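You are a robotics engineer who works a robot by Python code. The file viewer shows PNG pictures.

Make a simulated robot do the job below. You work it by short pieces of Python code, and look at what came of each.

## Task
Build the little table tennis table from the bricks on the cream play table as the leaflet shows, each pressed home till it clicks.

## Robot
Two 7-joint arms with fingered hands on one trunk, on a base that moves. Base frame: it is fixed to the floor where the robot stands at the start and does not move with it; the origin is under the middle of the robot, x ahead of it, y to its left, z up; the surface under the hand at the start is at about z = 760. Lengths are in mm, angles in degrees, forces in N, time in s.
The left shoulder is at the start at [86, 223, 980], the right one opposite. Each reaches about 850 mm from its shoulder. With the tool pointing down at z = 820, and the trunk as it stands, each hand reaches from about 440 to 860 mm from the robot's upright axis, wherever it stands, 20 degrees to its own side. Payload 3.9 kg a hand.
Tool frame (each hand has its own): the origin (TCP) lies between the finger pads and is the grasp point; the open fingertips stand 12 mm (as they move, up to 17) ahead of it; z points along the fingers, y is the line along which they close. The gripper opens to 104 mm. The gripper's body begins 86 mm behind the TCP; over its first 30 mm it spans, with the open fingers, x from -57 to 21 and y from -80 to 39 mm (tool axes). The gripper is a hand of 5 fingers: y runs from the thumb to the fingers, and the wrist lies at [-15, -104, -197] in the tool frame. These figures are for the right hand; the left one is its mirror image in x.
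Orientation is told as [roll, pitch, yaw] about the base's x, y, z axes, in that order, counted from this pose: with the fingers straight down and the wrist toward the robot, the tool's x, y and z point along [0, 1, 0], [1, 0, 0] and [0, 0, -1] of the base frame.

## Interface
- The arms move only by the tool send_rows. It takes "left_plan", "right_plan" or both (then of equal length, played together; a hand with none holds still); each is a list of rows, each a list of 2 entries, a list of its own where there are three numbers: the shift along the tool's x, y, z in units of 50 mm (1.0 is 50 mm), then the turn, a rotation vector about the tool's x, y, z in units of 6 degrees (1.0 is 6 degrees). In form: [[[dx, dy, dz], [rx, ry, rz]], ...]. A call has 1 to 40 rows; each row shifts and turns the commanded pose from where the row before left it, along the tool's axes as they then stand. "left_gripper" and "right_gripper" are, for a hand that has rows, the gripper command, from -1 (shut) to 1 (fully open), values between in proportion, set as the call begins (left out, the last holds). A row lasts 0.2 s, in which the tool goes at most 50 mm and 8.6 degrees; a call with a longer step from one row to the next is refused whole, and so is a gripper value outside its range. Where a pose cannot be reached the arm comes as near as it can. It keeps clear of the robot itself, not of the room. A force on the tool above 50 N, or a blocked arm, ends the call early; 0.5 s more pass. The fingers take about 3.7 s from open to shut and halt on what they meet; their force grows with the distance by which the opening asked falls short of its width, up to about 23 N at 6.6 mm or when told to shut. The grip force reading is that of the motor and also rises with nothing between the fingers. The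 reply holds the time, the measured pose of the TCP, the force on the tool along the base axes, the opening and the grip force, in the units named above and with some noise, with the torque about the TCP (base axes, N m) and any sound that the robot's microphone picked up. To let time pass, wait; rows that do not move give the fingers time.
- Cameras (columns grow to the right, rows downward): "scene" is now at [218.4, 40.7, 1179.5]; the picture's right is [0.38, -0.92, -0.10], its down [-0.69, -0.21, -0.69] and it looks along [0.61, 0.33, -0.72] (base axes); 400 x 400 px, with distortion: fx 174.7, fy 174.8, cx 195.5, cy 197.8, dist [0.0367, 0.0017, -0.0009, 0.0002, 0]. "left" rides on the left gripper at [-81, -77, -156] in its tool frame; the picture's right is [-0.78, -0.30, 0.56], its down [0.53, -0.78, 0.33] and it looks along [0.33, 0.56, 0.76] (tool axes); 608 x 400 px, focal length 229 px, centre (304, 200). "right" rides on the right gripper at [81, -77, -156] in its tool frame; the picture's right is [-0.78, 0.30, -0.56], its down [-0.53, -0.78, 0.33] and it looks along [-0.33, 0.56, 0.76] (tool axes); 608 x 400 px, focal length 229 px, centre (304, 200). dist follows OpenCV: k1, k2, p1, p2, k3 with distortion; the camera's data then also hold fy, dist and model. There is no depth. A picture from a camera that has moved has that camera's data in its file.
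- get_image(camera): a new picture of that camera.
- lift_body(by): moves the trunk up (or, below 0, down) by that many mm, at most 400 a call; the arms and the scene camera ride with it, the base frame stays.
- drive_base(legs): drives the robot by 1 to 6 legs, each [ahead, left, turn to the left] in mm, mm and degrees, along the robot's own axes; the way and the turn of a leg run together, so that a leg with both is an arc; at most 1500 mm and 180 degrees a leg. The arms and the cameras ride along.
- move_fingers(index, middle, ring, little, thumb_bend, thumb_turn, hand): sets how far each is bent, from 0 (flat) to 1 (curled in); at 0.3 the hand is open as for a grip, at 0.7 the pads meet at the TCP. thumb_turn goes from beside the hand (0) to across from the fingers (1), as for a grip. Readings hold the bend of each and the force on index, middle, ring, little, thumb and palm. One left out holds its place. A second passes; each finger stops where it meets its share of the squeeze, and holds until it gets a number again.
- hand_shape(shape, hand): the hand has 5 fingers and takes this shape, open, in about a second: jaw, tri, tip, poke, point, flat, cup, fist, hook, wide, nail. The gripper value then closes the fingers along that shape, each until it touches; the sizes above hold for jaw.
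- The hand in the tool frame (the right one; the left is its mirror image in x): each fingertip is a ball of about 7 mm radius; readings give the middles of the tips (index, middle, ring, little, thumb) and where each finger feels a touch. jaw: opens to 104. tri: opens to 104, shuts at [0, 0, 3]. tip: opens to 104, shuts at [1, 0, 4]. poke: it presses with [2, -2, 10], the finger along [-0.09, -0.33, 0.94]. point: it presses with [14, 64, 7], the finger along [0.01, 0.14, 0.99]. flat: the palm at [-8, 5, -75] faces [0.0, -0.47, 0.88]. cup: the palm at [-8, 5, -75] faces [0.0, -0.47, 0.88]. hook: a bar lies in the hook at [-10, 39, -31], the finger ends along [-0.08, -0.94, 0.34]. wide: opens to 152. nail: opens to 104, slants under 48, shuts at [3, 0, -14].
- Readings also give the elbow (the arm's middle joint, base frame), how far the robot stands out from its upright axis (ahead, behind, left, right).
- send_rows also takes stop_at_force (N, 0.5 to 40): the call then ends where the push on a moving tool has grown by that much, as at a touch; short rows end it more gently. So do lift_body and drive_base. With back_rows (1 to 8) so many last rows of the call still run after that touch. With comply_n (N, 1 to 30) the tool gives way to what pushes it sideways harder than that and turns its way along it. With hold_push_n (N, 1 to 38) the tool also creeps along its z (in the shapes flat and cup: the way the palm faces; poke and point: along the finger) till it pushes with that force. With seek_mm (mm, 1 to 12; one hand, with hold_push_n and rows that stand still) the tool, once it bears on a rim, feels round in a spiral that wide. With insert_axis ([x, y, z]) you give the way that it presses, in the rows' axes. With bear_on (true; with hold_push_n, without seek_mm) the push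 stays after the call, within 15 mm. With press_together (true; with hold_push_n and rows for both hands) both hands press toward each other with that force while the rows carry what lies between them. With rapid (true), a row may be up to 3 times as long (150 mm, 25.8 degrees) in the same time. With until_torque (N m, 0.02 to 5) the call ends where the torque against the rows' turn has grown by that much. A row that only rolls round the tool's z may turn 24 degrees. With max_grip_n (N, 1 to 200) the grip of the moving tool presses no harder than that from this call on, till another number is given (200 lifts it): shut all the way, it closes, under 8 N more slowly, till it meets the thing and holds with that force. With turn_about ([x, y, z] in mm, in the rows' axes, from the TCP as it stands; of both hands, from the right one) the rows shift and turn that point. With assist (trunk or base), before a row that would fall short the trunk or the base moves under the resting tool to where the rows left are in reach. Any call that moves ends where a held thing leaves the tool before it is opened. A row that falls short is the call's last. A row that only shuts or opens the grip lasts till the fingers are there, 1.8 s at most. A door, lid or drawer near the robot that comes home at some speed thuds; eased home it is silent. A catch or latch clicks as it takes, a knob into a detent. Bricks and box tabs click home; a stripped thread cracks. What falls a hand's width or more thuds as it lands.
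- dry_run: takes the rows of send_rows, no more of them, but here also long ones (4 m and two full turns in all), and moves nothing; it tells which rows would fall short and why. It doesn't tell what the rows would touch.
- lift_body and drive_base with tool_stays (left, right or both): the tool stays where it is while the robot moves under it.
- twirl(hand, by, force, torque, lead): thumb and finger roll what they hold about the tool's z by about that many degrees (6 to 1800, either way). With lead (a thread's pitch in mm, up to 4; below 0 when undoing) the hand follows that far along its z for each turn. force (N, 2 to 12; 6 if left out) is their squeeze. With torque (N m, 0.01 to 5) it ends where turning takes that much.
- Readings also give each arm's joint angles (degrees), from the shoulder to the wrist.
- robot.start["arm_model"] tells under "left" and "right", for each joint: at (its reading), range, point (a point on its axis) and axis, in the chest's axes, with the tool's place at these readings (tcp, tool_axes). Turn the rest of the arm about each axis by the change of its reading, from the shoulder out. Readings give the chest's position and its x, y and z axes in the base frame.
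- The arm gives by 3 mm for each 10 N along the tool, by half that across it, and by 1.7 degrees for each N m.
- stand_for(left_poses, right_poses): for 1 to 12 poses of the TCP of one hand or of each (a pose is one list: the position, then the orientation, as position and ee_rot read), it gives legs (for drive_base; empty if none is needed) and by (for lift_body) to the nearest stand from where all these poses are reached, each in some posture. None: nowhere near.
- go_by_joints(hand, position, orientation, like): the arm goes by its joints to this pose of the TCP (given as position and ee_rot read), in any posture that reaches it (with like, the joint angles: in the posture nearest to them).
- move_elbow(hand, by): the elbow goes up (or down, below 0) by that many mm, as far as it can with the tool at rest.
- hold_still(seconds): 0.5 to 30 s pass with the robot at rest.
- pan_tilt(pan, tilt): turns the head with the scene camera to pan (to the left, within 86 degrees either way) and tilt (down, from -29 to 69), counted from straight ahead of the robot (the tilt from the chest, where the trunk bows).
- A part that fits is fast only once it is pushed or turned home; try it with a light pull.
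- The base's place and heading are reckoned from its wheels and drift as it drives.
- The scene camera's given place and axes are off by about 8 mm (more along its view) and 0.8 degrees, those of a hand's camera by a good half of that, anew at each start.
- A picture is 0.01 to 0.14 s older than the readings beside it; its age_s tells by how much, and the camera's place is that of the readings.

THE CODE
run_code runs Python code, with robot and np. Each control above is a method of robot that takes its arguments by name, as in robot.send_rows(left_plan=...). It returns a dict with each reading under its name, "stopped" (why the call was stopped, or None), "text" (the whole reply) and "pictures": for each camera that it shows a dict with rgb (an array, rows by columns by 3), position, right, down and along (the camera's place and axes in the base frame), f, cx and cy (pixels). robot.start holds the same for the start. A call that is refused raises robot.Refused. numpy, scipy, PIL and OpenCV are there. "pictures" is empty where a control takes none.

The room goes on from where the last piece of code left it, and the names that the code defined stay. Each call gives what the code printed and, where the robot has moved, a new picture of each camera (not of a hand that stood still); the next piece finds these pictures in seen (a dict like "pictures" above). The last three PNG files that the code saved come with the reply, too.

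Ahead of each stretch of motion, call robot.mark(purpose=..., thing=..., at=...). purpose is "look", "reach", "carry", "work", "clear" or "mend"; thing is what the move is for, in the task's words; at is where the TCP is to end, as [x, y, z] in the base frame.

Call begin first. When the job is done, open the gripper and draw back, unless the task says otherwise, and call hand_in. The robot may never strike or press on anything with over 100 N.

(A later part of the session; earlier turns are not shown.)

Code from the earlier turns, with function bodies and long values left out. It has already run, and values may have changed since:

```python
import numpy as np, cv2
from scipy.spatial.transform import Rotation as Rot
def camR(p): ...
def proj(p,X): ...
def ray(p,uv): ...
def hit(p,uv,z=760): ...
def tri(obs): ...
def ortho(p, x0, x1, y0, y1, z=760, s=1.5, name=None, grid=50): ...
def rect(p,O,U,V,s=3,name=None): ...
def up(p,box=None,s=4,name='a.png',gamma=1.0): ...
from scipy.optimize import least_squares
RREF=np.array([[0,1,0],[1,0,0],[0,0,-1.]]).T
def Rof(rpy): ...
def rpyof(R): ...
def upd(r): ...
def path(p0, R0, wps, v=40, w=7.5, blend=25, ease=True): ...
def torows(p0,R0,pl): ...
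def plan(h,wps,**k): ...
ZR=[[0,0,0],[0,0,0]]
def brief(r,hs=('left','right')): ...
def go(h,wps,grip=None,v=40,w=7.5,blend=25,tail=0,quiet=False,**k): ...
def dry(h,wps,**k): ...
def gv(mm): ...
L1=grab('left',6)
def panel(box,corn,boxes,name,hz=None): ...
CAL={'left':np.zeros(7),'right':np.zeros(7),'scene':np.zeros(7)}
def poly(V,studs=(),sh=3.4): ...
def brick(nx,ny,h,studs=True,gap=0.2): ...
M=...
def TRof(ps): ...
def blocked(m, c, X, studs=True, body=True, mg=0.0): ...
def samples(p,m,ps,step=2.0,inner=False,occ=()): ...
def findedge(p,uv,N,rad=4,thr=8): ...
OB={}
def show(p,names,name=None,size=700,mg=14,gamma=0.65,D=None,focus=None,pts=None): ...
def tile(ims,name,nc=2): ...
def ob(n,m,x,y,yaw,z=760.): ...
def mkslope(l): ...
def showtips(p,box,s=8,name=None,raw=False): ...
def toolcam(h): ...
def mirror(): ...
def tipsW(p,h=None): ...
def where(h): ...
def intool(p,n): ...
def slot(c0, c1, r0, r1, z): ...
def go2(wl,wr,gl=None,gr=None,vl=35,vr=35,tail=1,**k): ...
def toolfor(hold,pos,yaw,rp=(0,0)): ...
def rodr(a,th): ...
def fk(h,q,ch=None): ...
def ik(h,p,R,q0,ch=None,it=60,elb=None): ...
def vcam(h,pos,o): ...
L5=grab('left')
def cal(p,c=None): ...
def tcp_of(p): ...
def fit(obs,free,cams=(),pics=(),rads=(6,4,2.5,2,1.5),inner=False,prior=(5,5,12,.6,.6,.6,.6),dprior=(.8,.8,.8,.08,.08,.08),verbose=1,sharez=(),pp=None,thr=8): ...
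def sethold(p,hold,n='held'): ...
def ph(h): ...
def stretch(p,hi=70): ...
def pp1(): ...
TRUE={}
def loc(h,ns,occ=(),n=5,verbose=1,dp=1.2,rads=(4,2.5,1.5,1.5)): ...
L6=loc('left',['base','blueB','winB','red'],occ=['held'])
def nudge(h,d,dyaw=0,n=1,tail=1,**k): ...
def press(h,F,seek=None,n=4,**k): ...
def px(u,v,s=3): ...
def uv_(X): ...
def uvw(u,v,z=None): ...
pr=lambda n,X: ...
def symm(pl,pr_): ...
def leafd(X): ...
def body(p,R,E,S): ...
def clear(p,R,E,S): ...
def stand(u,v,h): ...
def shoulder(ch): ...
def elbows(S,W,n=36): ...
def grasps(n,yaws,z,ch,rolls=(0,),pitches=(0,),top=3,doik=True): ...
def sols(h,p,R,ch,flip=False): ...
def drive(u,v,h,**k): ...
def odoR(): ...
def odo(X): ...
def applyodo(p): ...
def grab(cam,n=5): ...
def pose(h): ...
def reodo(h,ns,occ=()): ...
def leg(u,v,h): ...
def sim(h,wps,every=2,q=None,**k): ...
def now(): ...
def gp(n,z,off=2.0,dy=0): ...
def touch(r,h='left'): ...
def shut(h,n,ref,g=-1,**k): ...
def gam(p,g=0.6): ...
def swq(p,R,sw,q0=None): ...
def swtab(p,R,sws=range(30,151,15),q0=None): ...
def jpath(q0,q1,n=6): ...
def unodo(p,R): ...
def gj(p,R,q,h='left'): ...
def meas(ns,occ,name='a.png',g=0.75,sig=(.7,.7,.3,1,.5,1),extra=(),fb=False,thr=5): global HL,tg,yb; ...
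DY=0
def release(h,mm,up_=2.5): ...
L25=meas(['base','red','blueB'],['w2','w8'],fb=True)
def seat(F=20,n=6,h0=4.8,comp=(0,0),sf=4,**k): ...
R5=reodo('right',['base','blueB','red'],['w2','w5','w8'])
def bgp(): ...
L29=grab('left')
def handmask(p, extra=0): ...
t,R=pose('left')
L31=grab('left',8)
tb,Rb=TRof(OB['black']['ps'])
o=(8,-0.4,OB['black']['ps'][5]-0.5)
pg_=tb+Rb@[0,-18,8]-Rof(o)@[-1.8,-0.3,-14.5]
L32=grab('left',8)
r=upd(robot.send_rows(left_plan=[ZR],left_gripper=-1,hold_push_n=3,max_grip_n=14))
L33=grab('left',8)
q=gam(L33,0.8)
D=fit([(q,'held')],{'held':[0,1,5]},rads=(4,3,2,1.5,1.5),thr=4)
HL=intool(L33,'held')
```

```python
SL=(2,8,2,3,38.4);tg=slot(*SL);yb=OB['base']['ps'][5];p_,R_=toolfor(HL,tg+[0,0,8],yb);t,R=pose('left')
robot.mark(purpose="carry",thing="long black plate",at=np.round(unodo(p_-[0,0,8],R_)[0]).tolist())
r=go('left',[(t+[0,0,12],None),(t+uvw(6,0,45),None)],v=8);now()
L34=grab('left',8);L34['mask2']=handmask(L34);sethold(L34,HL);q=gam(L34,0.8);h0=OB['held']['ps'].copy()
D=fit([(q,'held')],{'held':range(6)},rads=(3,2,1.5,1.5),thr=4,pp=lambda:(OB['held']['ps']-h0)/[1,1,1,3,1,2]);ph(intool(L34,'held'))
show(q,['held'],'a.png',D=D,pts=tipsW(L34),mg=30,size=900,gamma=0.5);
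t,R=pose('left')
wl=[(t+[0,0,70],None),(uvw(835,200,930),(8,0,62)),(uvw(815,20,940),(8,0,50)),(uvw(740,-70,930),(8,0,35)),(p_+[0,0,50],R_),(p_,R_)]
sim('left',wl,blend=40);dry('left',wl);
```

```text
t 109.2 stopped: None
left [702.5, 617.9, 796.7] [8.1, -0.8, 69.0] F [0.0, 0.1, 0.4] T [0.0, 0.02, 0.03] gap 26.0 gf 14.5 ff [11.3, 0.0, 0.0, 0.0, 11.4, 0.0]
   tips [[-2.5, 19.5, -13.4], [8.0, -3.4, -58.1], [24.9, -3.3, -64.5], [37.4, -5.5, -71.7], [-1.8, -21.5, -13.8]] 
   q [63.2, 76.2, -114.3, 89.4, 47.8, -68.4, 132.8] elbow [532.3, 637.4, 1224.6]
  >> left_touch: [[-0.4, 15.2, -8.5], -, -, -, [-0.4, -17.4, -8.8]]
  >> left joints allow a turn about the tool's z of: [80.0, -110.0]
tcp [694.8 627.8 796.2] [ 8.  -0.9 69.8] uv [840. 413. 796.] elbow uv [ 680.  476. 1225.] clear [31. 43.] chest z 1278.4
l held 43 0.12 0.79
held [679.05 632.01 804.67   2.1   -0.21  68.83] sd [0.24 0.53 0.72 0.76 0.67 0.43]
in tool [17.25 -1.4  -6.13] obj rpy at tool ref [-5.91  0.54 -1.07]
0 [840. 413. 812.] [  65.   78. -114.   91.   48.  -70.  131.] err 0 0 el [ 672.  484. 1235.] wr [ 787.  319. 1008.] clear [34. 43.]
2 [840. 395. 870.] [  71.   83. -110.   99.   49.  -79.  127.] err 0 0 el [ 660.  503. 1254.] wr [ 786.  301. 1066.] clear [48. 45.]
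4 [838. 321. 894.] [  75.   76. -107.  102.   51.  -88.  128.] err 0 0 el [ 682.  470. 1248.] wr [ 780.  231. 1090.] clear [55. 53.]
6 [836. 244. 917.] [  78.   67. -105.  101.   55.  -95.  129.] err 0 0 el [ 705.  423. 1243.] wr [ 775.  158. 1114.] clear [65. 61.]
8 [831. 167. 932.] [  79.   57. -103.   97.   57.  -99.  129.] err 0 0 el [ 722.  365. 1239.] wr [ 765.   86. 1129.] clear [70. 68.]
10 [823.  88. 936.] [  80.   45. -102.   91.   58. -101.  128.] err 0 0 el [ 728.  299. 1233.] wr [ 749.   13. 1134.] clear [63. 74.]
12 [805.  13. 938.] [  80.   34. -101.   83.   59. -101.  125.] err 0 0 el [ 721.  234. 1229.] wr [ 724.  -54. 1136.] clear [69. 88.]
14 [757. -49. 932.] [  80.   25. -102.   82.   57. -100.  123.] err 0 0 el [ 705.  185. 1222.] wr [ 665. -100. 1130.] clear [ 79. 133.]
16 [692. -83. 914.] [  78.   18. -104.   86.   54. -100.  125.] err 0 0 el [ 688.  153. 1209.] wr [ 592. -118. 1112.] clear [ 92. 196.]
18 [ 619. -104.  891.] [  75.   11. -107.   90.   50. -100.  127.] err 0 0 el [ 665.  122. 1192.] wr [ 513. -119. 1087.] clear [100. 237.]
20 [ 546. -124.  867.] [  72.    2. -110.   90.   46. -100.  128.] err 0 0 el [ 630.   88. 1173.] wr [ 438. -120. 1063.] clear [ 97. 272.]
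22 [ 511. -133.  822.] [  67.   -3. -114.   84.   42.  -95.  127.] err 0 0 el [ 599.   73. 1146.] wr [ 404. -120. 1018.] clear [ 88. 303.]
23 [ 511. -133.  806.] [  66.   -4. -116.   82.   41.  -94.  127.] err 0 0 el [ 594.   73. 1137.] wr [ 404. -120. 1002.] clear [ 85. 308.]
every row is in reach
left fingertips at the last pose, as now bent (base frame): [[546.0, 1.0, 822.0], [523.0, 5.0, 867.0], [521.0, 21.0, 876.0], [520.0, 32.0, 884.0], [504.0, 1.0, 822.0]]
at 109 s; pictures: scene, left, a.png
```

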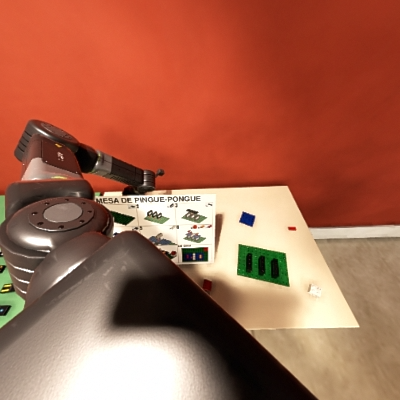

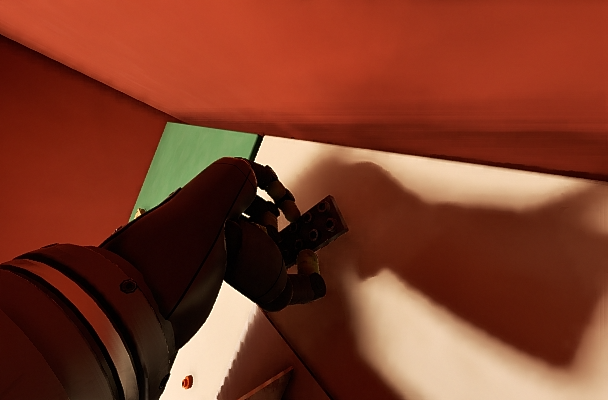

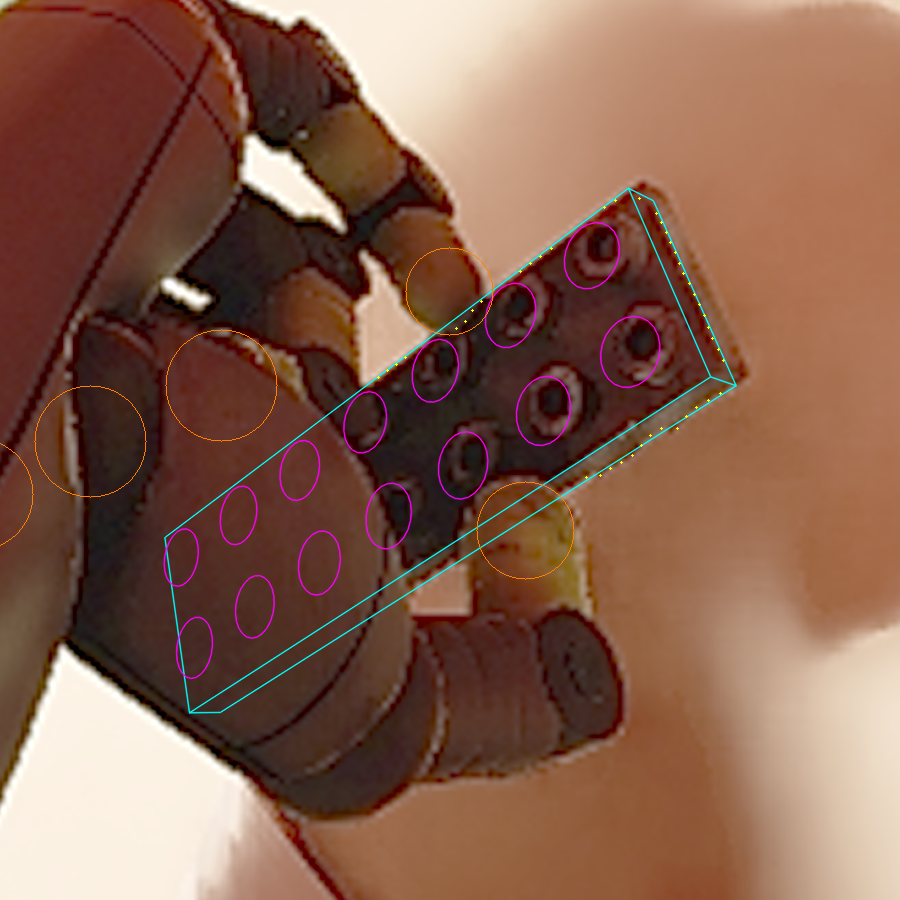

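```python
r=go('left',wl[:-2]+[(p_+[0,0,60],R_),(p_+[0,0,25],R_)],v=30,blend=40,tail=2);now()
L35=loc('left',['base','red','blueB'],occ=['w2','w5','w8'],n=8,dp=2);L35['mask2']=handmask(L35);sethold(L35,HL)
R6=grab('right',8);R6['d']=R5['d'].copy()
tile([show(gam(L35,.8),['held','w2','w5','w8'],gamma=0.5),show(R6,['held','w2','w5','w8'],gamma=0.5)],'a.png');show(L6,['base'],'b.png',size=1500,mg=0);
```

```text
t 116.6 stopped: None
left [527.7, 5.0, 833.2] [7.7, -0.6, 1.3] F [0.3, 0.1, 0.0] T [0.02, -0.01, 0.03] gap 26.7 gf 6.5 ff [5.8, 0.1, 0.0, 0.0, 5.9, 0.0]
   tips [[-2.5, 20.9, -13.6], [7.6, -1.8, -58.5], [24.9, -3.3, -64.5], [37.4, -5.5, -71.7], [-1.8, -21.5, -13.8]] 
   q [65.5, -1.1, -110.1, 87.6, 38.8, -99.4, 125.3] elbow [566.6, 240.6, 1137.2]
  >> left_mean force: [0.11, -0.12, -0.24]
  >> left_touch: [[1.4, 15.4, -10.2], -, -, -, [0.2, -16.4, -9.0]]
  >> right_mean force: [0.0, -0.04, 0.06]
  >> left joints allow a turn about the tool's z of: [100.0, -80.0]
tcp [523.   12.3 832.5] [ 7.6 -0.4  2. ] uv [ 506. -131.  832.] elbow uv [ 608.   84. 1137.] clear [ 76. 294.] chest z 1278.0
l base 137 0.06 0.91; l red 28 0.05 1.00; l blueB 18 0.06 1.00
pic left [-0.62 -3.34  0.94 -0.02 -0.13 -0.04] sd [0.21 0.22 0.33 0.05 0.06 0.03]
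at 117 s; pictures: scene, left, a.png, b.png
```

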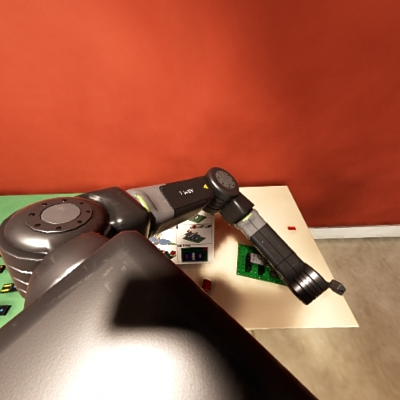

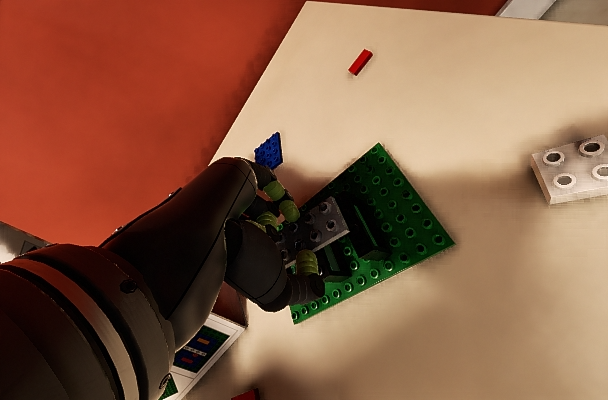

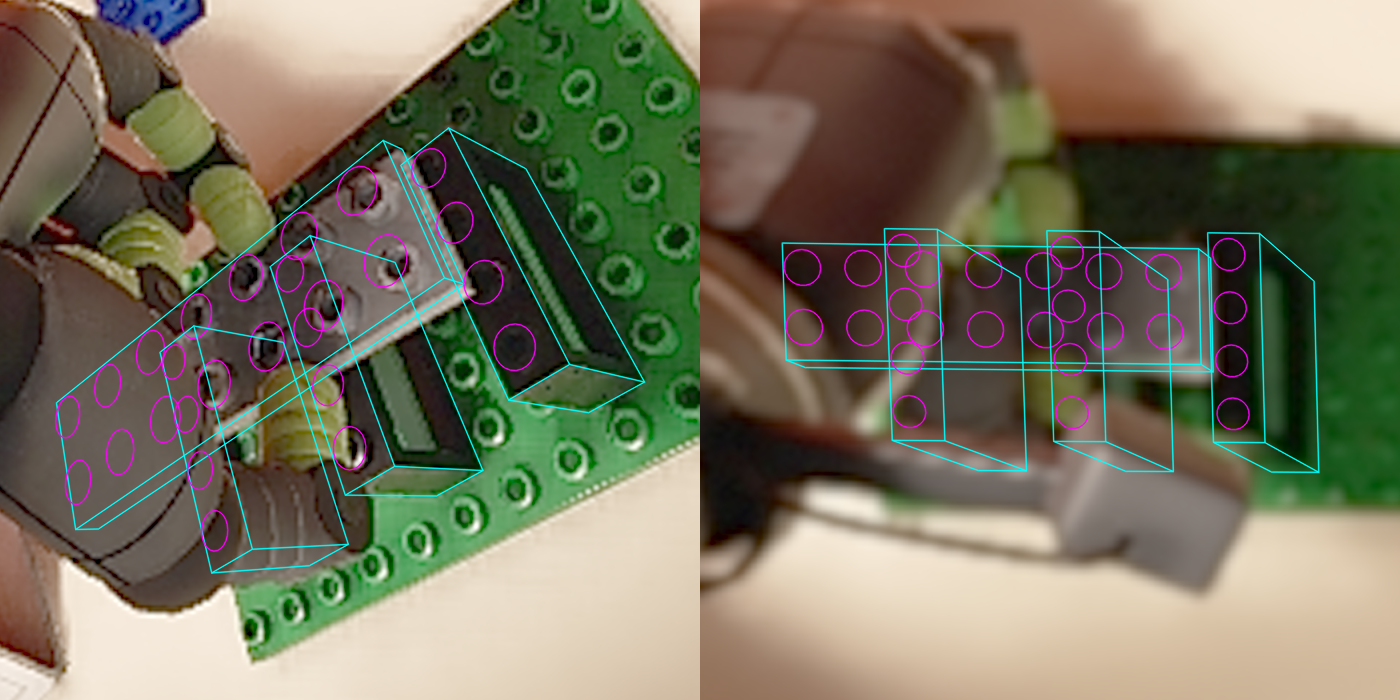

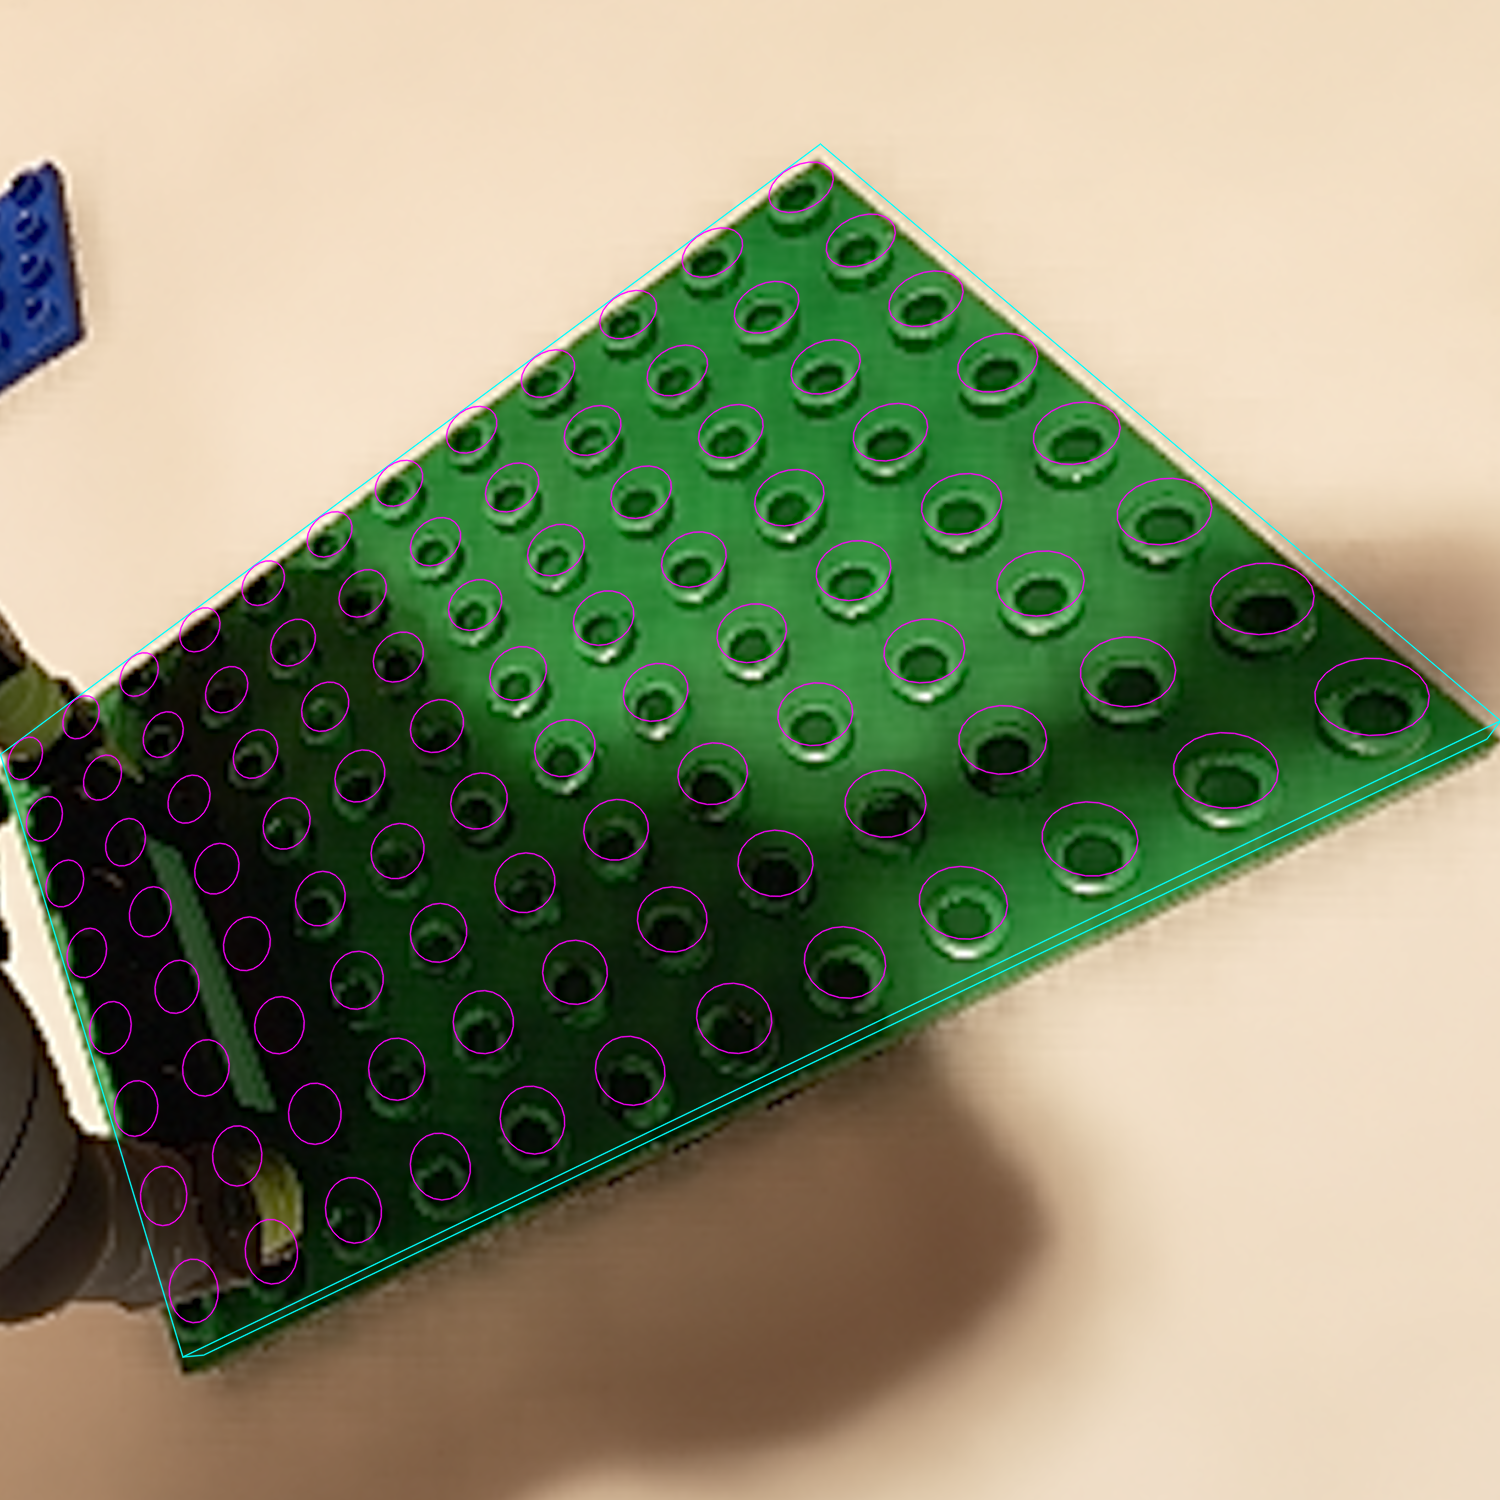

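```python
def studpts(p,n,srch=2.0,occ=(),minsc=0.5,sh=None):
    q=cal(p);m=OB[n]['m'];t,R=TRof(OB[n]['ps']);sh=m['sh'] if sh is None else sh
    if len(m['studs'])==0:return np.zeros((0,3)),np.zeros((0,2))
    C=m['studs']+[0,0,sh];W=C@R.T+t;uv=proj(q,W);h,w=p['rgb'].shape[:2]
    ok=(uv[:,0]>10)&(uv[:,0]<w-10)&(uv[:,1]>10)&(uv[:,1]<h-10)
    mk=p.get('mask2') if OB[n].get('nomask') else p.get('mask')
    if mk is not None:
        mk=cv2.dilate(mk.astype(np.uint8),np.ones((5,5)))>0;ii=np.clip(np.round(uv).astype(int),0,[w-1,h-1]);ok&=~mk[ii[:,1],ii[:,0]]
    for k in occ:
        if k==n:continue
        t2,R2=TRof(OB[k]['ps']);ok&=~blocked(OB[k]['m'],R2.T@(q['position']-t2),(W-t2)@R2,studs=False,mg=4)
    st=0.25;g=np.arange(-4.5-srch,4.5+srch+.01,st);X,Yy=np.meshgrid(g,g);k=np.arange(-4.5,4.51,st);rr=np.hypot(*np.meshgrid(k,k))
    T=(1/(1+np.exp(-(rr-2.8)/0.25))).astype(np.float32);mask=(rr<4.3).astype(np.float32)
    G=np.sqrt(np.clip(p['rgb'],0,255).mean(2)+2).astype(np.float32);Xs=[];Es=[]
    for c in C[ok]:
        U=proj(q,(c+np.stack([X,Yy,0*X],-1))@R.T+t).astype(np.float32);im=cv2.remap(G,U[...,0],U[...,1],cv2.INTER_CUBIC)
        s=np.nan_to_num(cv2.matchTemplate(im,T,cv2.TM_CCOEFF_NORMED,mask=mask));i,j=np.unravel_index(s.argmax(),s.shape)
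        if s[i,j]<minsc or i in(0,len(s)-1) or j in(0,len(s)-1):continue
        di=0.5*(s[i-1,j]-s[i+1,j])/(s[i-1,j]-2*s[i,j]+s[i+1,j]);dj=0.5*(s[i,j-1]-s[i,j+1])/(s[i,j-1]-2*s[i,j]+s[i,j+1])
        Xs.append(c);Es.append(proj(q,(c+[(j+dj)*st-srch,(i+di)*st-srch,0])@R.T+t))
    return np.array(Xs).reshape(-1,3),np.array(Es).reshape(-1,2)
sv=OB['base']['ps'].copy();OB['base']['ps'][:]=[540.22,19.54,760.96,0,0,1.69]
for p,n in[(L6,'base'),(L5,'base')]:
    X,E=studpts(p,n);t,R=TRof(OB[n]['ps']);q=cal(p)
    s=least_squares(lambda d:(proj(q,(X+d)@R.T+t)-E).ravel(),np.zeros(3),loss='cauchy',f_scale=0.3);print(len(X),s.x,np.median(np.abs(s.fun)))
OB['base']['ps'][:]=sv
for p,n in[(L35,'base'),(L25,'base'),(L1,'blueA')]:
    X,E=studpts(p,n,occ=['w2','w5','w8']);t,R=TRof(OB[n]['ps']);q=cal(p)
    s=least_squares(lambda d:(proj(q,(X+d)@R.T+t)-E).ravel(),np.zeros(3),loss='cauchy',f_scale=0.3);print(len(X),s.x,np.median(np.abs(s.fun)))
show(gam(L35,.8),[],'a.png',focus=['held'],size=1000,gamma=0.6);
```

```text
72 [-0.26217447  0.01134227  1.05769246] 0.10585549096676061
71 [-0.34565727  0.07745032  1.2247518 ] 0.11045829658648643
35 [-0.28006409 -0.12974394  1.09366601] 0.11105249606924872
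30 [-0.94835604  0.66273005  1.96953731] 0.1868731096335523
7 [-0.08916052 -0.06756739  1.07195474] 0.042917855613666234
at 117 s; pictures: a.png
```

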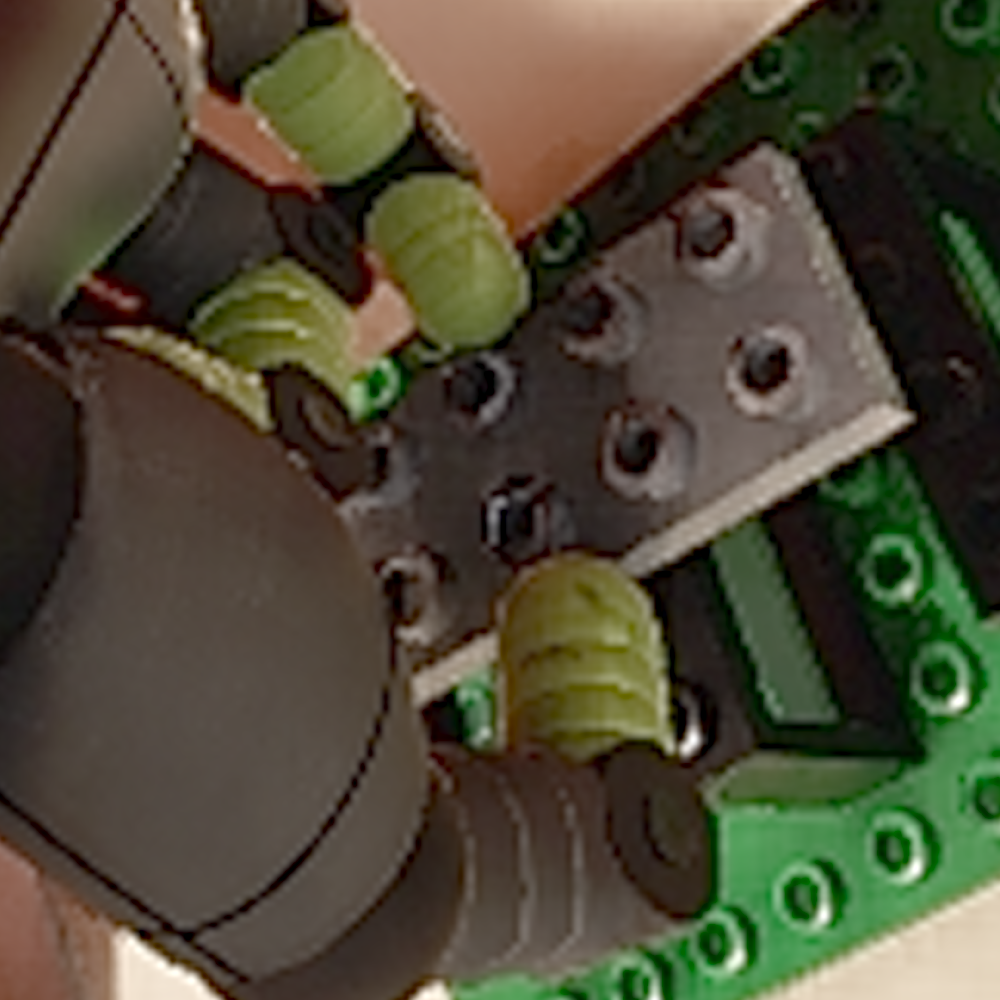

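```python
for m in list(M.values())+[o['m'] for o in OB.values()]:m['sh']=4.5
def fit(obs,free,cams=(),pics=(),rads=(6,4,2.5,2,1.5),inner=False,prior=(5,5,12,.6,.6,.6,.6),dprior=(.8,.8,.8,.08,.08,.08),verbose=1,sharez=(),pp=None,thr=8,studs=True,sw=3):
    keys=[(OB[n]['ps'],i) for n,ix in free.items() for i in ix]+[(CAL[c],i) for c in cams for i in range(7)]
    for p in pics:
        if p.get('d') is None:p['d']=np.zeros(6)
        keys+=[(p['d'],i) for i in range(6)]
    def get(): return np.array([a[i] for a,i in keys]+([OB[sharez[0]]['ps'][2]] if sharez else []))
    def put(x):
        for (a,i),v in zip(keys,x):a[i]=v
        for n in sharez:OB[n]['ps'][2]=x[-1]
        if 'base' in free:
            for n,o in OB.items():
                if o.get('slot'):o['ps'][:3]=slot(*o['slot']);o['ps'][3:]=OB['base']['ps'][3:]
    for rad in rads:
        D=[]
        for ob_ in obs:
            p,n=ob_[:2];q=cal(p);o=OB[n];on=[k for k in (ob_[2] if len(ob_)>2 else []) if k!=n];occ=[(OB[k]['m'],OB[k]['ps']) for k in on]
            if o.get('nomask'):q['mask']=p.get('mask2')
            X,N,S=samples(q,o['m'],o['ps'],inner=inner or o.get('inner',False),occ=occ)
            if len(X):
                t,R=TRof(o['ps']);e,ok=findedge(q,proj(q,X@R.T+t)+N*(S*CAL[p['cam']][6]*o.get('bias',1))[:,None],N,rad,thr);D.append((p,n,X[ok],N[ok],S[ok],e[ok],''))
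            if studs and p['cam']=='left' and not o.get('nostuds'):
                X,E=studpts(p,n,srch=min(max(rad*0.75,1.25),4)//0.25*0.25,occ=on)
                if len(X):
                    k=len(X);D.append((p,n,np.tile(X,(2*sw,1)),np.tile(np.repeat(np.eye(2),k,0),(sw,1)),np.zeros(2*k*sw),np.tile(E,(2*sw,1)),'*'))
        x0=get()
        def res(dx,split=False):
            put(x0+dx);out=[];cc={}
            for p,n,X,N,S,e,_ in D:
                if id(p) not in cc:cc[id(p)]=cal(p)
                t,R=TRof(OB[n]['ps']);out.append((((proj(cc[id(p)],X@R.T+t)-e)*N).sum(1)+S*CAL[p['cam']][6]*OB[n].get('bias',1)))
            if split:return out
            r=np.hstack(out);sc=max(0.25,rad/6);r=np.sign(r)*np.sqrt(np.log1p((r/sc)**2))*sc/0.3
            pr=[CAL[c]/np.array(prior) for c in cams]+[p['d']/np.array(dprior) for p in pics]
            if pp is not None: pr.append(np.atleast_1d(pp()))
            return np.hstack([r]+pr)
        def jac(dx):
            r0=res(dx);J=np.empty((len(r0),len(dx)))
            for i in range(len(dx)):
                d=dx.copy();d[i]+=1e-4;J[:,i]=(res(d)-r0)/1e-4
            return J
        s=least_squares(res,np.zeros(len(x0)),jac=jac,max_nfev=20,ftol=1e-5);put(x0+s.x)
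    if verbose:
        print('; '.join('%s %s%s %d %.2f %.2f'%(d[0]['cam'][0],d[1],d[6],len(r)/(2*sw if d[6] else 1),np.median(np.abs(r)),np.mean(np.abs(r)<.5)) for d,r in zip(D,res(s.x,True)) if len(r)))
        sd=np.sqrt(np.diag(np.linalg.pinv(s.jac.T@s.jac)))
        for n,a in[(n,OB[n]['ps']) for n in free]+[(c,CAL[c]) for c in cams]+[('pic '+p['cam'],p['d']) for p in pics]:
            print(n,np.round(a,2),'sd',np.round([v for k,v in zip(keys,sd) if k[0] is a],2))
    return D
WS=['w2','w5','w8']
q=gam(L35,0.8);OB['held']['ps'][5]-=4;OB['held']['ps'][0]+=0.8;OB['held']['bias']=0.5
fit([(q,k,WS+['held']) for k in('base','red','blueB')],{},pics=[q],dprior=(2,2,1.2,.1,.1,.15),rads=(2,1.5));L35['d']=q['d']
OB['held']['inner']=True
D=fit([(q,'held')],{'held':range(6)},rads=(4,3,2,1.5,1.2,1.2),thr=4);ph(intool(L35,'held'));print(tg,yb)
tile([show(q,['held'],D=D,gamma=0.6),show(R6,['held'],gamma=0.5)],'a.png')
```

```text
l base 128 0.10 0.88; l base* 33 0.14 0.97; l red 28 0.04 0.89; l blueB 18 0.09 1.00; l blueB* 6 0.10 1.00
pic left [-0.28 -3.23  1.76 -0.04 -0.   -0.09] sd [0.13 0.18 0.19 0.04 0.04 0.02]
l held 76 0.17 0.82; l held* 5 0.12 0.80
held [521.92  24.58 841.83   7.13   0.17   1.4 ] sd [0.32 0.22 0.5  0.53 0.54 0.29]
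in tool [16.58 -0.36 -5.53] obj rpy at tool ref [-0.48  0.54 -0.59]
[526.30544885  25.70739742 805.75866907] 1.5035273515417846
at 117 s; pictures: a.png
```

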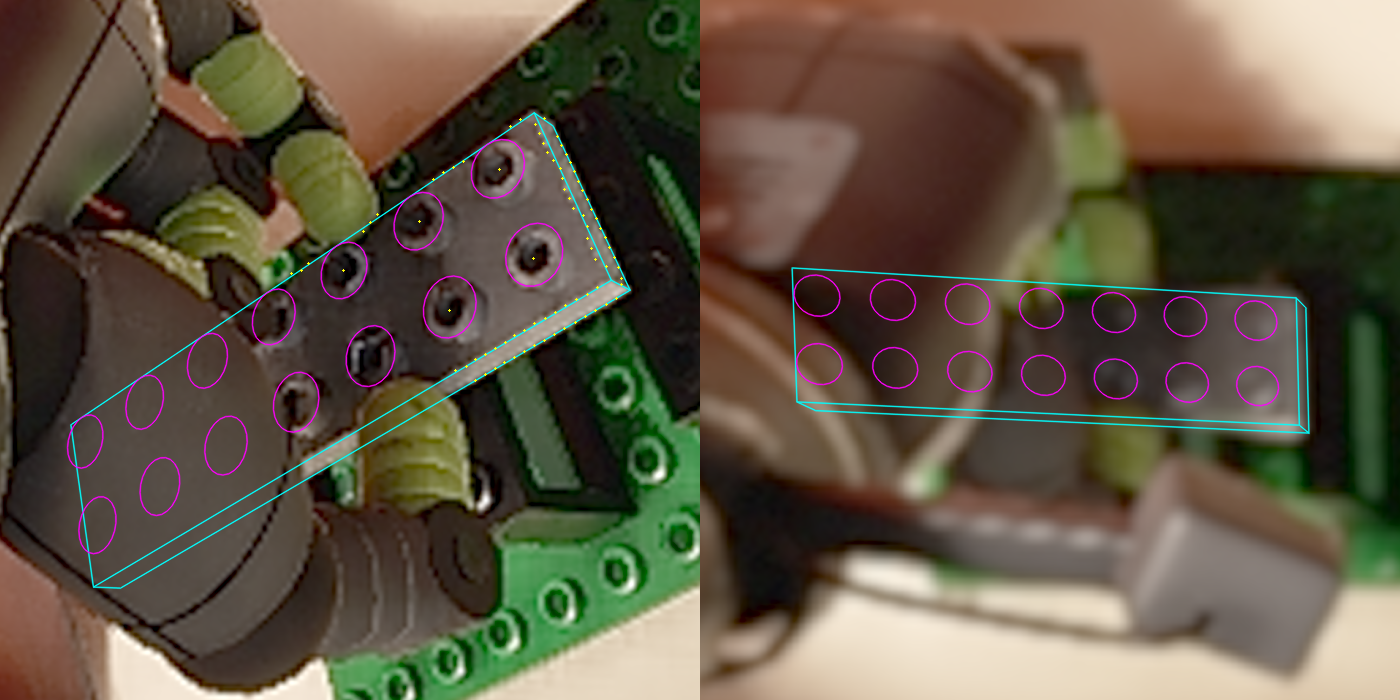

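```python
def handmask(p,extra=0):
    m=np.zeros((400,608),np.uint8);cv2.fillPoly(m,[np.array([(0,255),(50,238),(98,238),(215,150),(250,150),(276,170),(276,232),(282,255),(287,272),(292,312),(262,312),(225,285),(215,325),(182,355),(170,400),(0,400)])],1)
    c=cal(p);uv=np.round(proj(c,tipsW(p))).astype(int)
    if p['st']['left_fingertips'][4][2]<-6:
        cv2.line(m,tuple(uv[4]+[3,26]),tuple(uv[4]+[0,1]),1,25+extra);cv2.line(m,tuple(uv[4]+[3,28]),(280,295),1,36)
    else: cv2.line(m,(280,283),tuple(uv[4]+[0,1]),1,27+extra)
    cv2.line(m,(265,180),tuple(uv[0]-[1,2]),1,16+extra);return m>0
def meas(ns,occ,name='a.png',g=0.8,sig=(1,1,.5,2,1,2),extra=(),fb=True,thr=4,hr=(3,2,1.5,1.2)):
    global HL,tg,yb
    p=grab('left',8);p['mask2']=handmask(p);sethold(p,HL);pg=gam(p,0.85)
    Db=fit([(pg,k,list(occ)+['held']) for k in ns],{'base':[0,1,5]} if fb else {},pics=[pg],dprior=(2,2,1.2,.1,.1,.15),rads=(5,3,2,1.5,1.2),thr=6);p['d']=pg['d'];TRUE['left']=p
    sethold(p,HL);h0=OB['held']['ps'].copy();q=gam(p,g)
    D=fit([(q,'held')],{'held':range(6)},rads=hr,thr=thr,pp=lambda:(OB['held']['ps']-h0)/np.array(sig));HL=intool(p,'held');ph(HL)
    tg=slot(*SL);yb=OB['base']['ps'][5];e=OB['held']['ps']-np.r_[tg,0,0,yb+DY];e[5]=(e[5]+180)%360-180;print('ERR',np.round(e,2))
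    tile([show(pg,list(ns),D=Db,focus=['base']),show(q,['held']+list(extra),D=D,focus=['held'])],name);return p
HL=intool(L35,'held')
L35=meas(['base','red','blueB'],WS,'b.png')
p_,R_=toolfor(HL,tg+[0,0,8],yb)
r=go('left',[(p_+[0,0,10],R_),(p_,R_)],v=8,w=3,tail=2);now()
L36=meas(['base','red','blueB'],WS)
```

```text
l base 118 0.09 0.97; l base* 34 0.10 0.99; l red 28 0.04 1.00; l blueB 18 0.07 1.00; l blueB* 6 0.09 1.00
base [543.24  18.99 760.96   0.     0.     1.42] sd [0.24 0.35 0.09]
pic left [ 0.73 -2.01  1.9  -0.08  0.11 -0.19] sd [0.44 0.68 0.2  0.06 0.06 0.09]
l held 86 0.16 0.85; l held* 5 0.14 0.80
held [522.98  25.64 841.75   7.44   0.61   1.24] sd [0.2  0.18 0.34 0.43 0.43 0.24]
in tool [16.67 -0.25 -5.54] obj rpy at tool ref [-0.13  0.86 -0.69]
ERR [-4.06 -0.95 35.99  7.44  0.61 -0.18]
t 118.3 stopped: None
left [531.8, 4.5, 807.7] [0.6, -1.4, 1.5] F [0.6, 0.4, -0.3] T [0.02, -0.02, -0.04] gap 26.5 gf 6.6 ff [5.9, 0.0, 0.1, 0.0, 6.2, 0.0]
   tips [[-2.5, 20.9, -13.6], [7.6, -1.8, -58.5], [24.9, -3.3, -64.5], [37.4, -5.5, -71.7], [-1.8, -21.5, -13.8]] 
   q [62.7, 1.9, -112.1, 88.8, 31.3, -93.8, 130.6] elbow [565.0, 257.1, 1123.1]
  >> left_mean force: [-0.31, -0.12, 0.02]
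  >> left_touch: [[0.8, 14.7, -9.7], -, -, -, [0.1, -17.0, -9.0]]
  >> right_mean force: [0.41, -0.32, -0.02]
  >> left joints allow a turn about the tool's z of: [240.0, -80.0]
tcp [528.   11.7 806.1] [ 0.5 -1.2  2.1] uv [ 511. -133.  806.] elbow uv [ 611.  101. 1123.] clear [ 63. 291.] chest z 1278.0
l base 133 0.12 0.89; l base* 34 0.14 0.96; l red 28 0.04 1.00; l blueB 14 0.14 1.00; l blueB* 3 0.23 1.00
base [542.95  18.87 760.96   0.     0.     1.41] sd [0.29 0.36 0.09]
pic left [ 0.27 -1.11  1.47  0.02 -0.   -0.24] sd [0.41 0.63 0.17 0.05 0.05 0.09]
l held 85 0.14 0.81; l held* 4 0.24 0.75
held [527.38  26.56 813.48   1.38  -2.4    1.34] sd [0.23 0.15 0.39 0.47 0.46 0.23]
in tool [16.31 -0.56 -5.74] obj rpy at tool ref [ 0.83 -1.2  -0.55]
ERR [ 0.63  0.09  7.72  1.38 -2.4  -0.08]
at 118 s; pictures: scene, left, b.png, a.png
```

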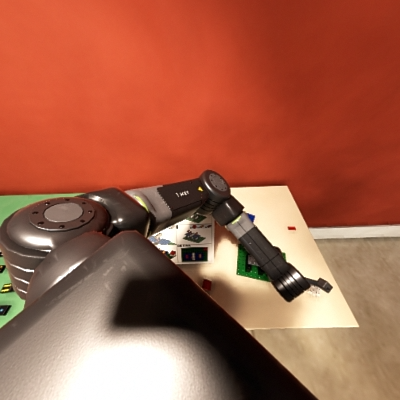

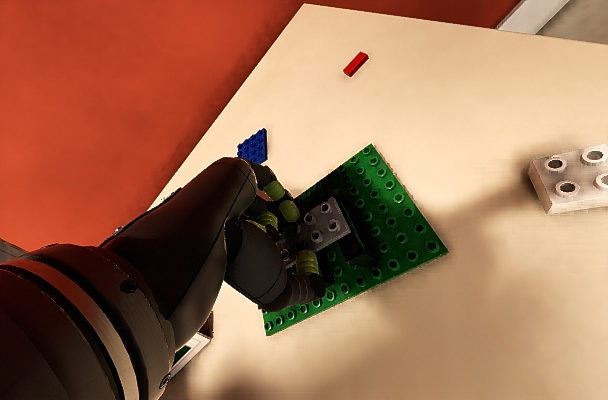

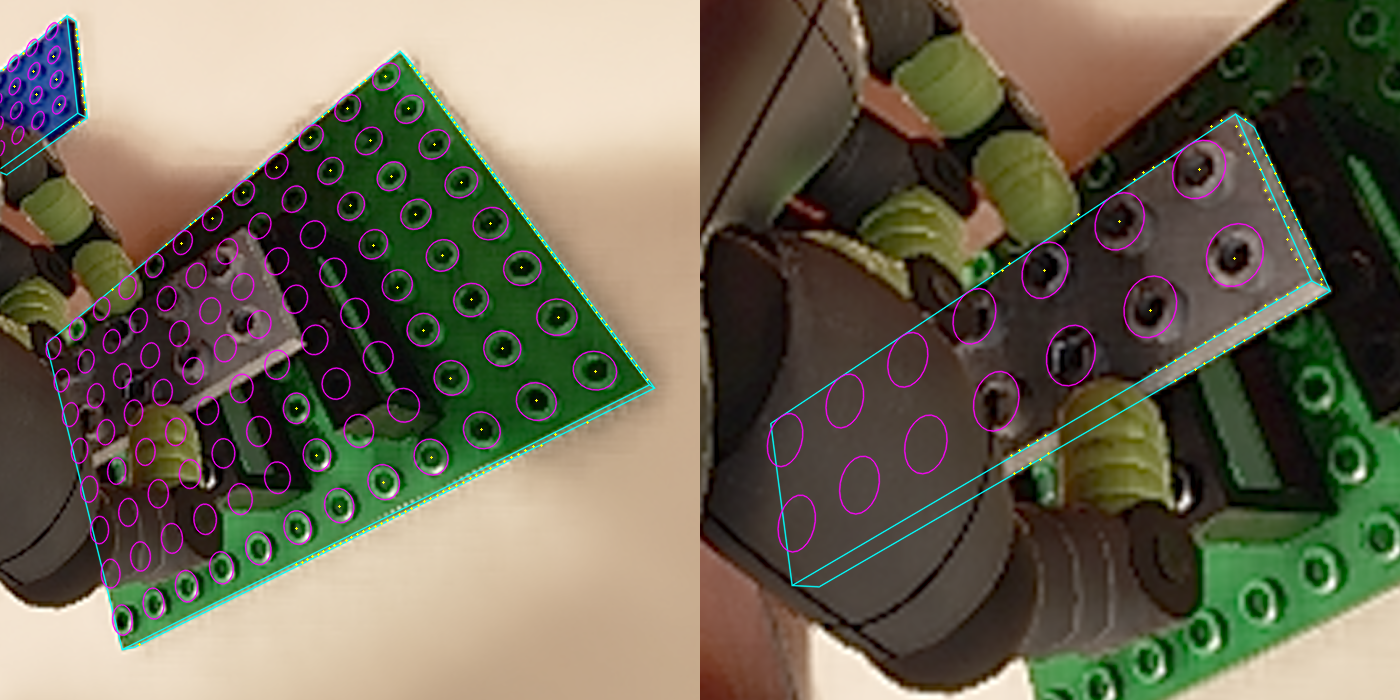

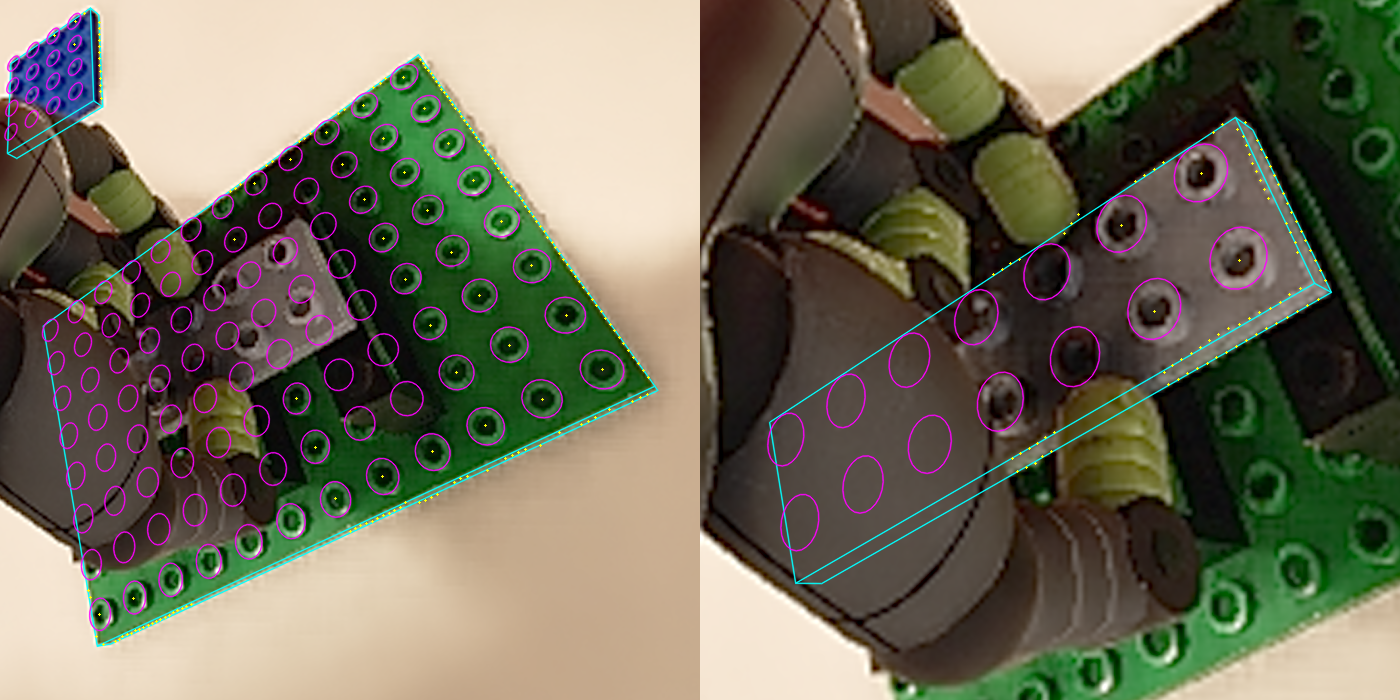

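```python
HL=(np.array([16.5,-0.4,-5.65]),RREF.T@Rot.from_euler('xyz',[0.4,-0.3,-0.6],degrees=True).as_matrix())
robot.mark(purpose="work",thing="long black plate",at=np.round(unodo(p_-[0,0,8],R_)[0]).tolist())
r=seat(F=9,n=5,h0=5.5,sf=2.5)
L37=meas(['base','red','blueB'],WS,sig=(1,1,1,2,1,2))
```

```text
stopped in row 5 (left hand): the force on the tool changed by as much as was asked; the commanded pose now lies on the row's line, as far along as the tool got [530.8, 5.6, 803.1] [-0.3, -0.1, -0.5] []
t 121.0 stopped: None
left [530.8, 5.3, 801.4] [-0.7, 0.0, 1.5] F [-1.1, 0.0, 7.9] T [-0.03, -0.01, 0.01] gap 27.5 gf 14.4 ff [14.5, 0.1, 0.0, 0.0, 15.4, 0.1]
   tips [[-2.5, 20.9, -13.6], [7.6, -2.4, -58.3], [24.9, -3.3, -64.5], [37.4, -5.5, -71.7], [-1.8, -21.5, -14.9]] 
   q [61.8, 2.9, -111.6, 88.6, 30.5, -91.5, 130.7] elbow [567.2, 263.1, 1117.7]
  >> left_mean force: [-0.68, 0.55, 5.63]
  >> left_touch: [[1.5, 14.7, -9.3], -, -, -, [1.6, -16.3, -8.6]]
  >> right_mean force: [0.12, -0.06, 0.06]
  >> left joints allow a turn about the tool's z of: [240.0, -90.0]
l base 119 0.16 0.80; l base* 30 0.12 0.97; l red 29 0.03 1.00; l blueB 15 0.09 1.00; l blueB* 9 0.13 1.00
base [542.66  18.04 760.96   0.     0.     1.51] sd [0.23 0.33 0.08]
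pic left [ 0.65 -2.12  0.23  0.09 -0.01 -0.21] sd [0.36 0.59 0.18 0.05 0.05 0.08]
l held 82 0.16 0.76; l held* 5 0.25 0.90
held [527.33  25.82 807.5   -0.33  -1.58   1.35] sd [0.21 0.16 0.38 0.5  0.42 0.22]
in tool [16.6   0.16 -6.54] obj rpy at tool ref [ 0.38 -1.78 -0.65]
ERR [ 0.88  0.2   1.74 -0.33 -1.58 -0.17]
at 121 s; pictures: scene, left, a.png
```

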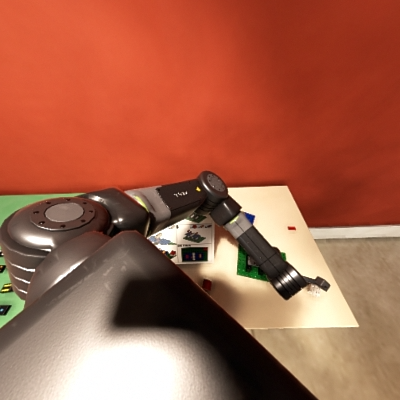

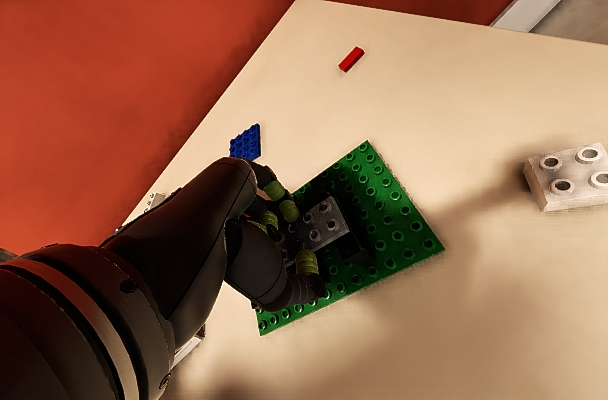

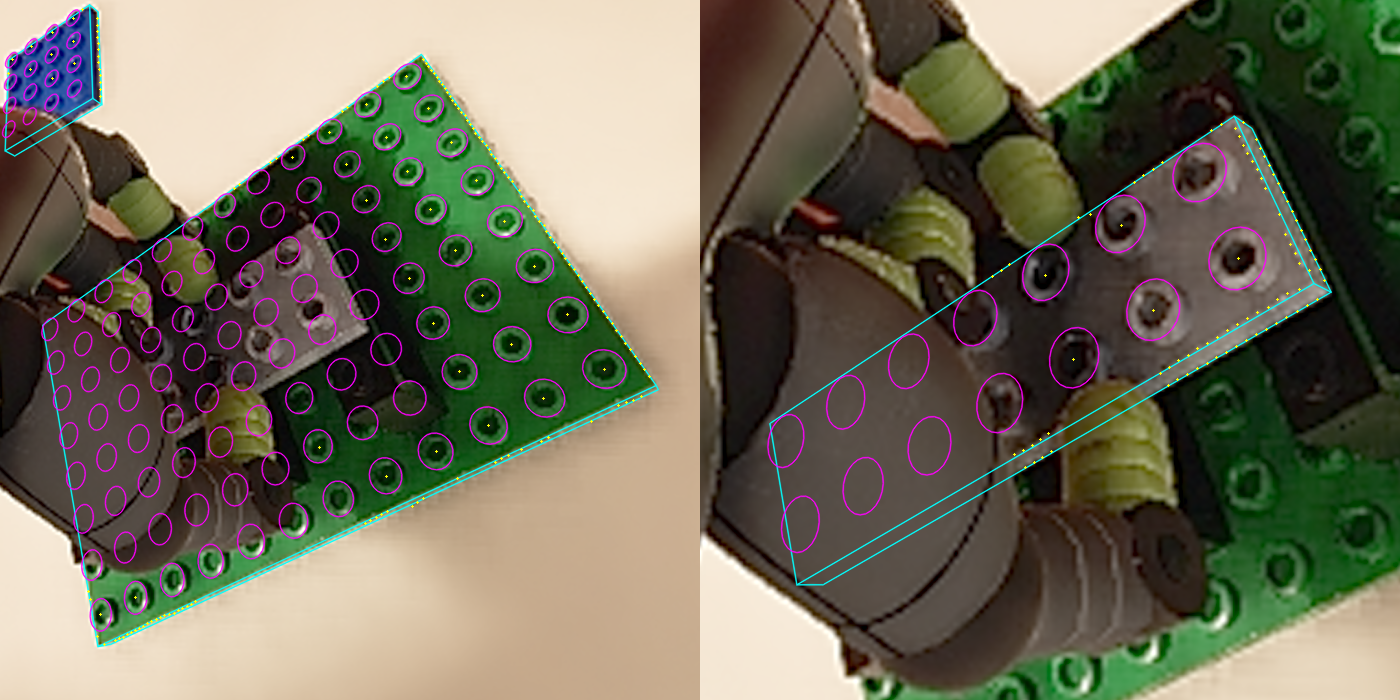

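```python
r=press('left',24,n=6,max_grip_n=200)
L38=meas(['base','red','blueB'],WS,sig=(1,1,1,2,1,2))
```

```text
t 122.8 stopped: None
left [530.6, 5.6, 783.5] [-0.4, 0.2, 1.3] F [-0.3, -0.1, 2.8] T [0.17, -0.24, -0.02] gap 16.9 gf 16.9 ff [5.6, 12.3, 0.0, 0.0, 9.4, 0.1]
   tips [[-5.2, 6.9, -18.5], [8.2, -1.6, -59.8], [24.9, -3.3, -64.5], [37.4, -5.5, -71.7], [-1.5, -12.1, -17.2]] 
   q [60.0, 2.2, -112.5, 85.5, 29.1, -89.8, 130.6] elbow [563.4, 262.1, 1106.4]
  >> left_mean force: [0.42, 0.98, 12.02]
  >> left_touch: [[-5.5, 4.4, -22.8], [11.7, 11.5, -28.7], -, -, [-2.6, -15.8, -24.7]]
  >> right_mean force: [-0.04, -0.15, -0.03]
  >> left joints allow a turn about the tool's z of: [230.0, -80.0]
  >> heard: pop
l base 95 0.47 0.54; l red 30 0.03 1.00; l blueB 17 0.11 1.00; l blueB* 11 0.13 1.00
base [541.87  18.28 760.96   0.     0.     1.48] sd [0.25 0.37 0.1 ]
pic left [ 1.03 -3.34 -0.21  0.04 -0.07 -0.12] sd [0.39 0.67 0.32 0.06 0.06 0.09]
l held 39 0.09 0.79; l held* 1 0.26 1.00
held [528.66  28.38 788.32  -0.05   0.16  -1.26] sd [0.38 0.29 0.68 0.72 0.67 0.38]
in tool [18.64  0.99 -6.38] obj rpy at tool ref [ 0.33  0.11 -3.21]
ERR [  2.99   2.51 -17.44  -0.05   0.16  -2.74]
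at 123 s; pictures: scene, left, a.png
```

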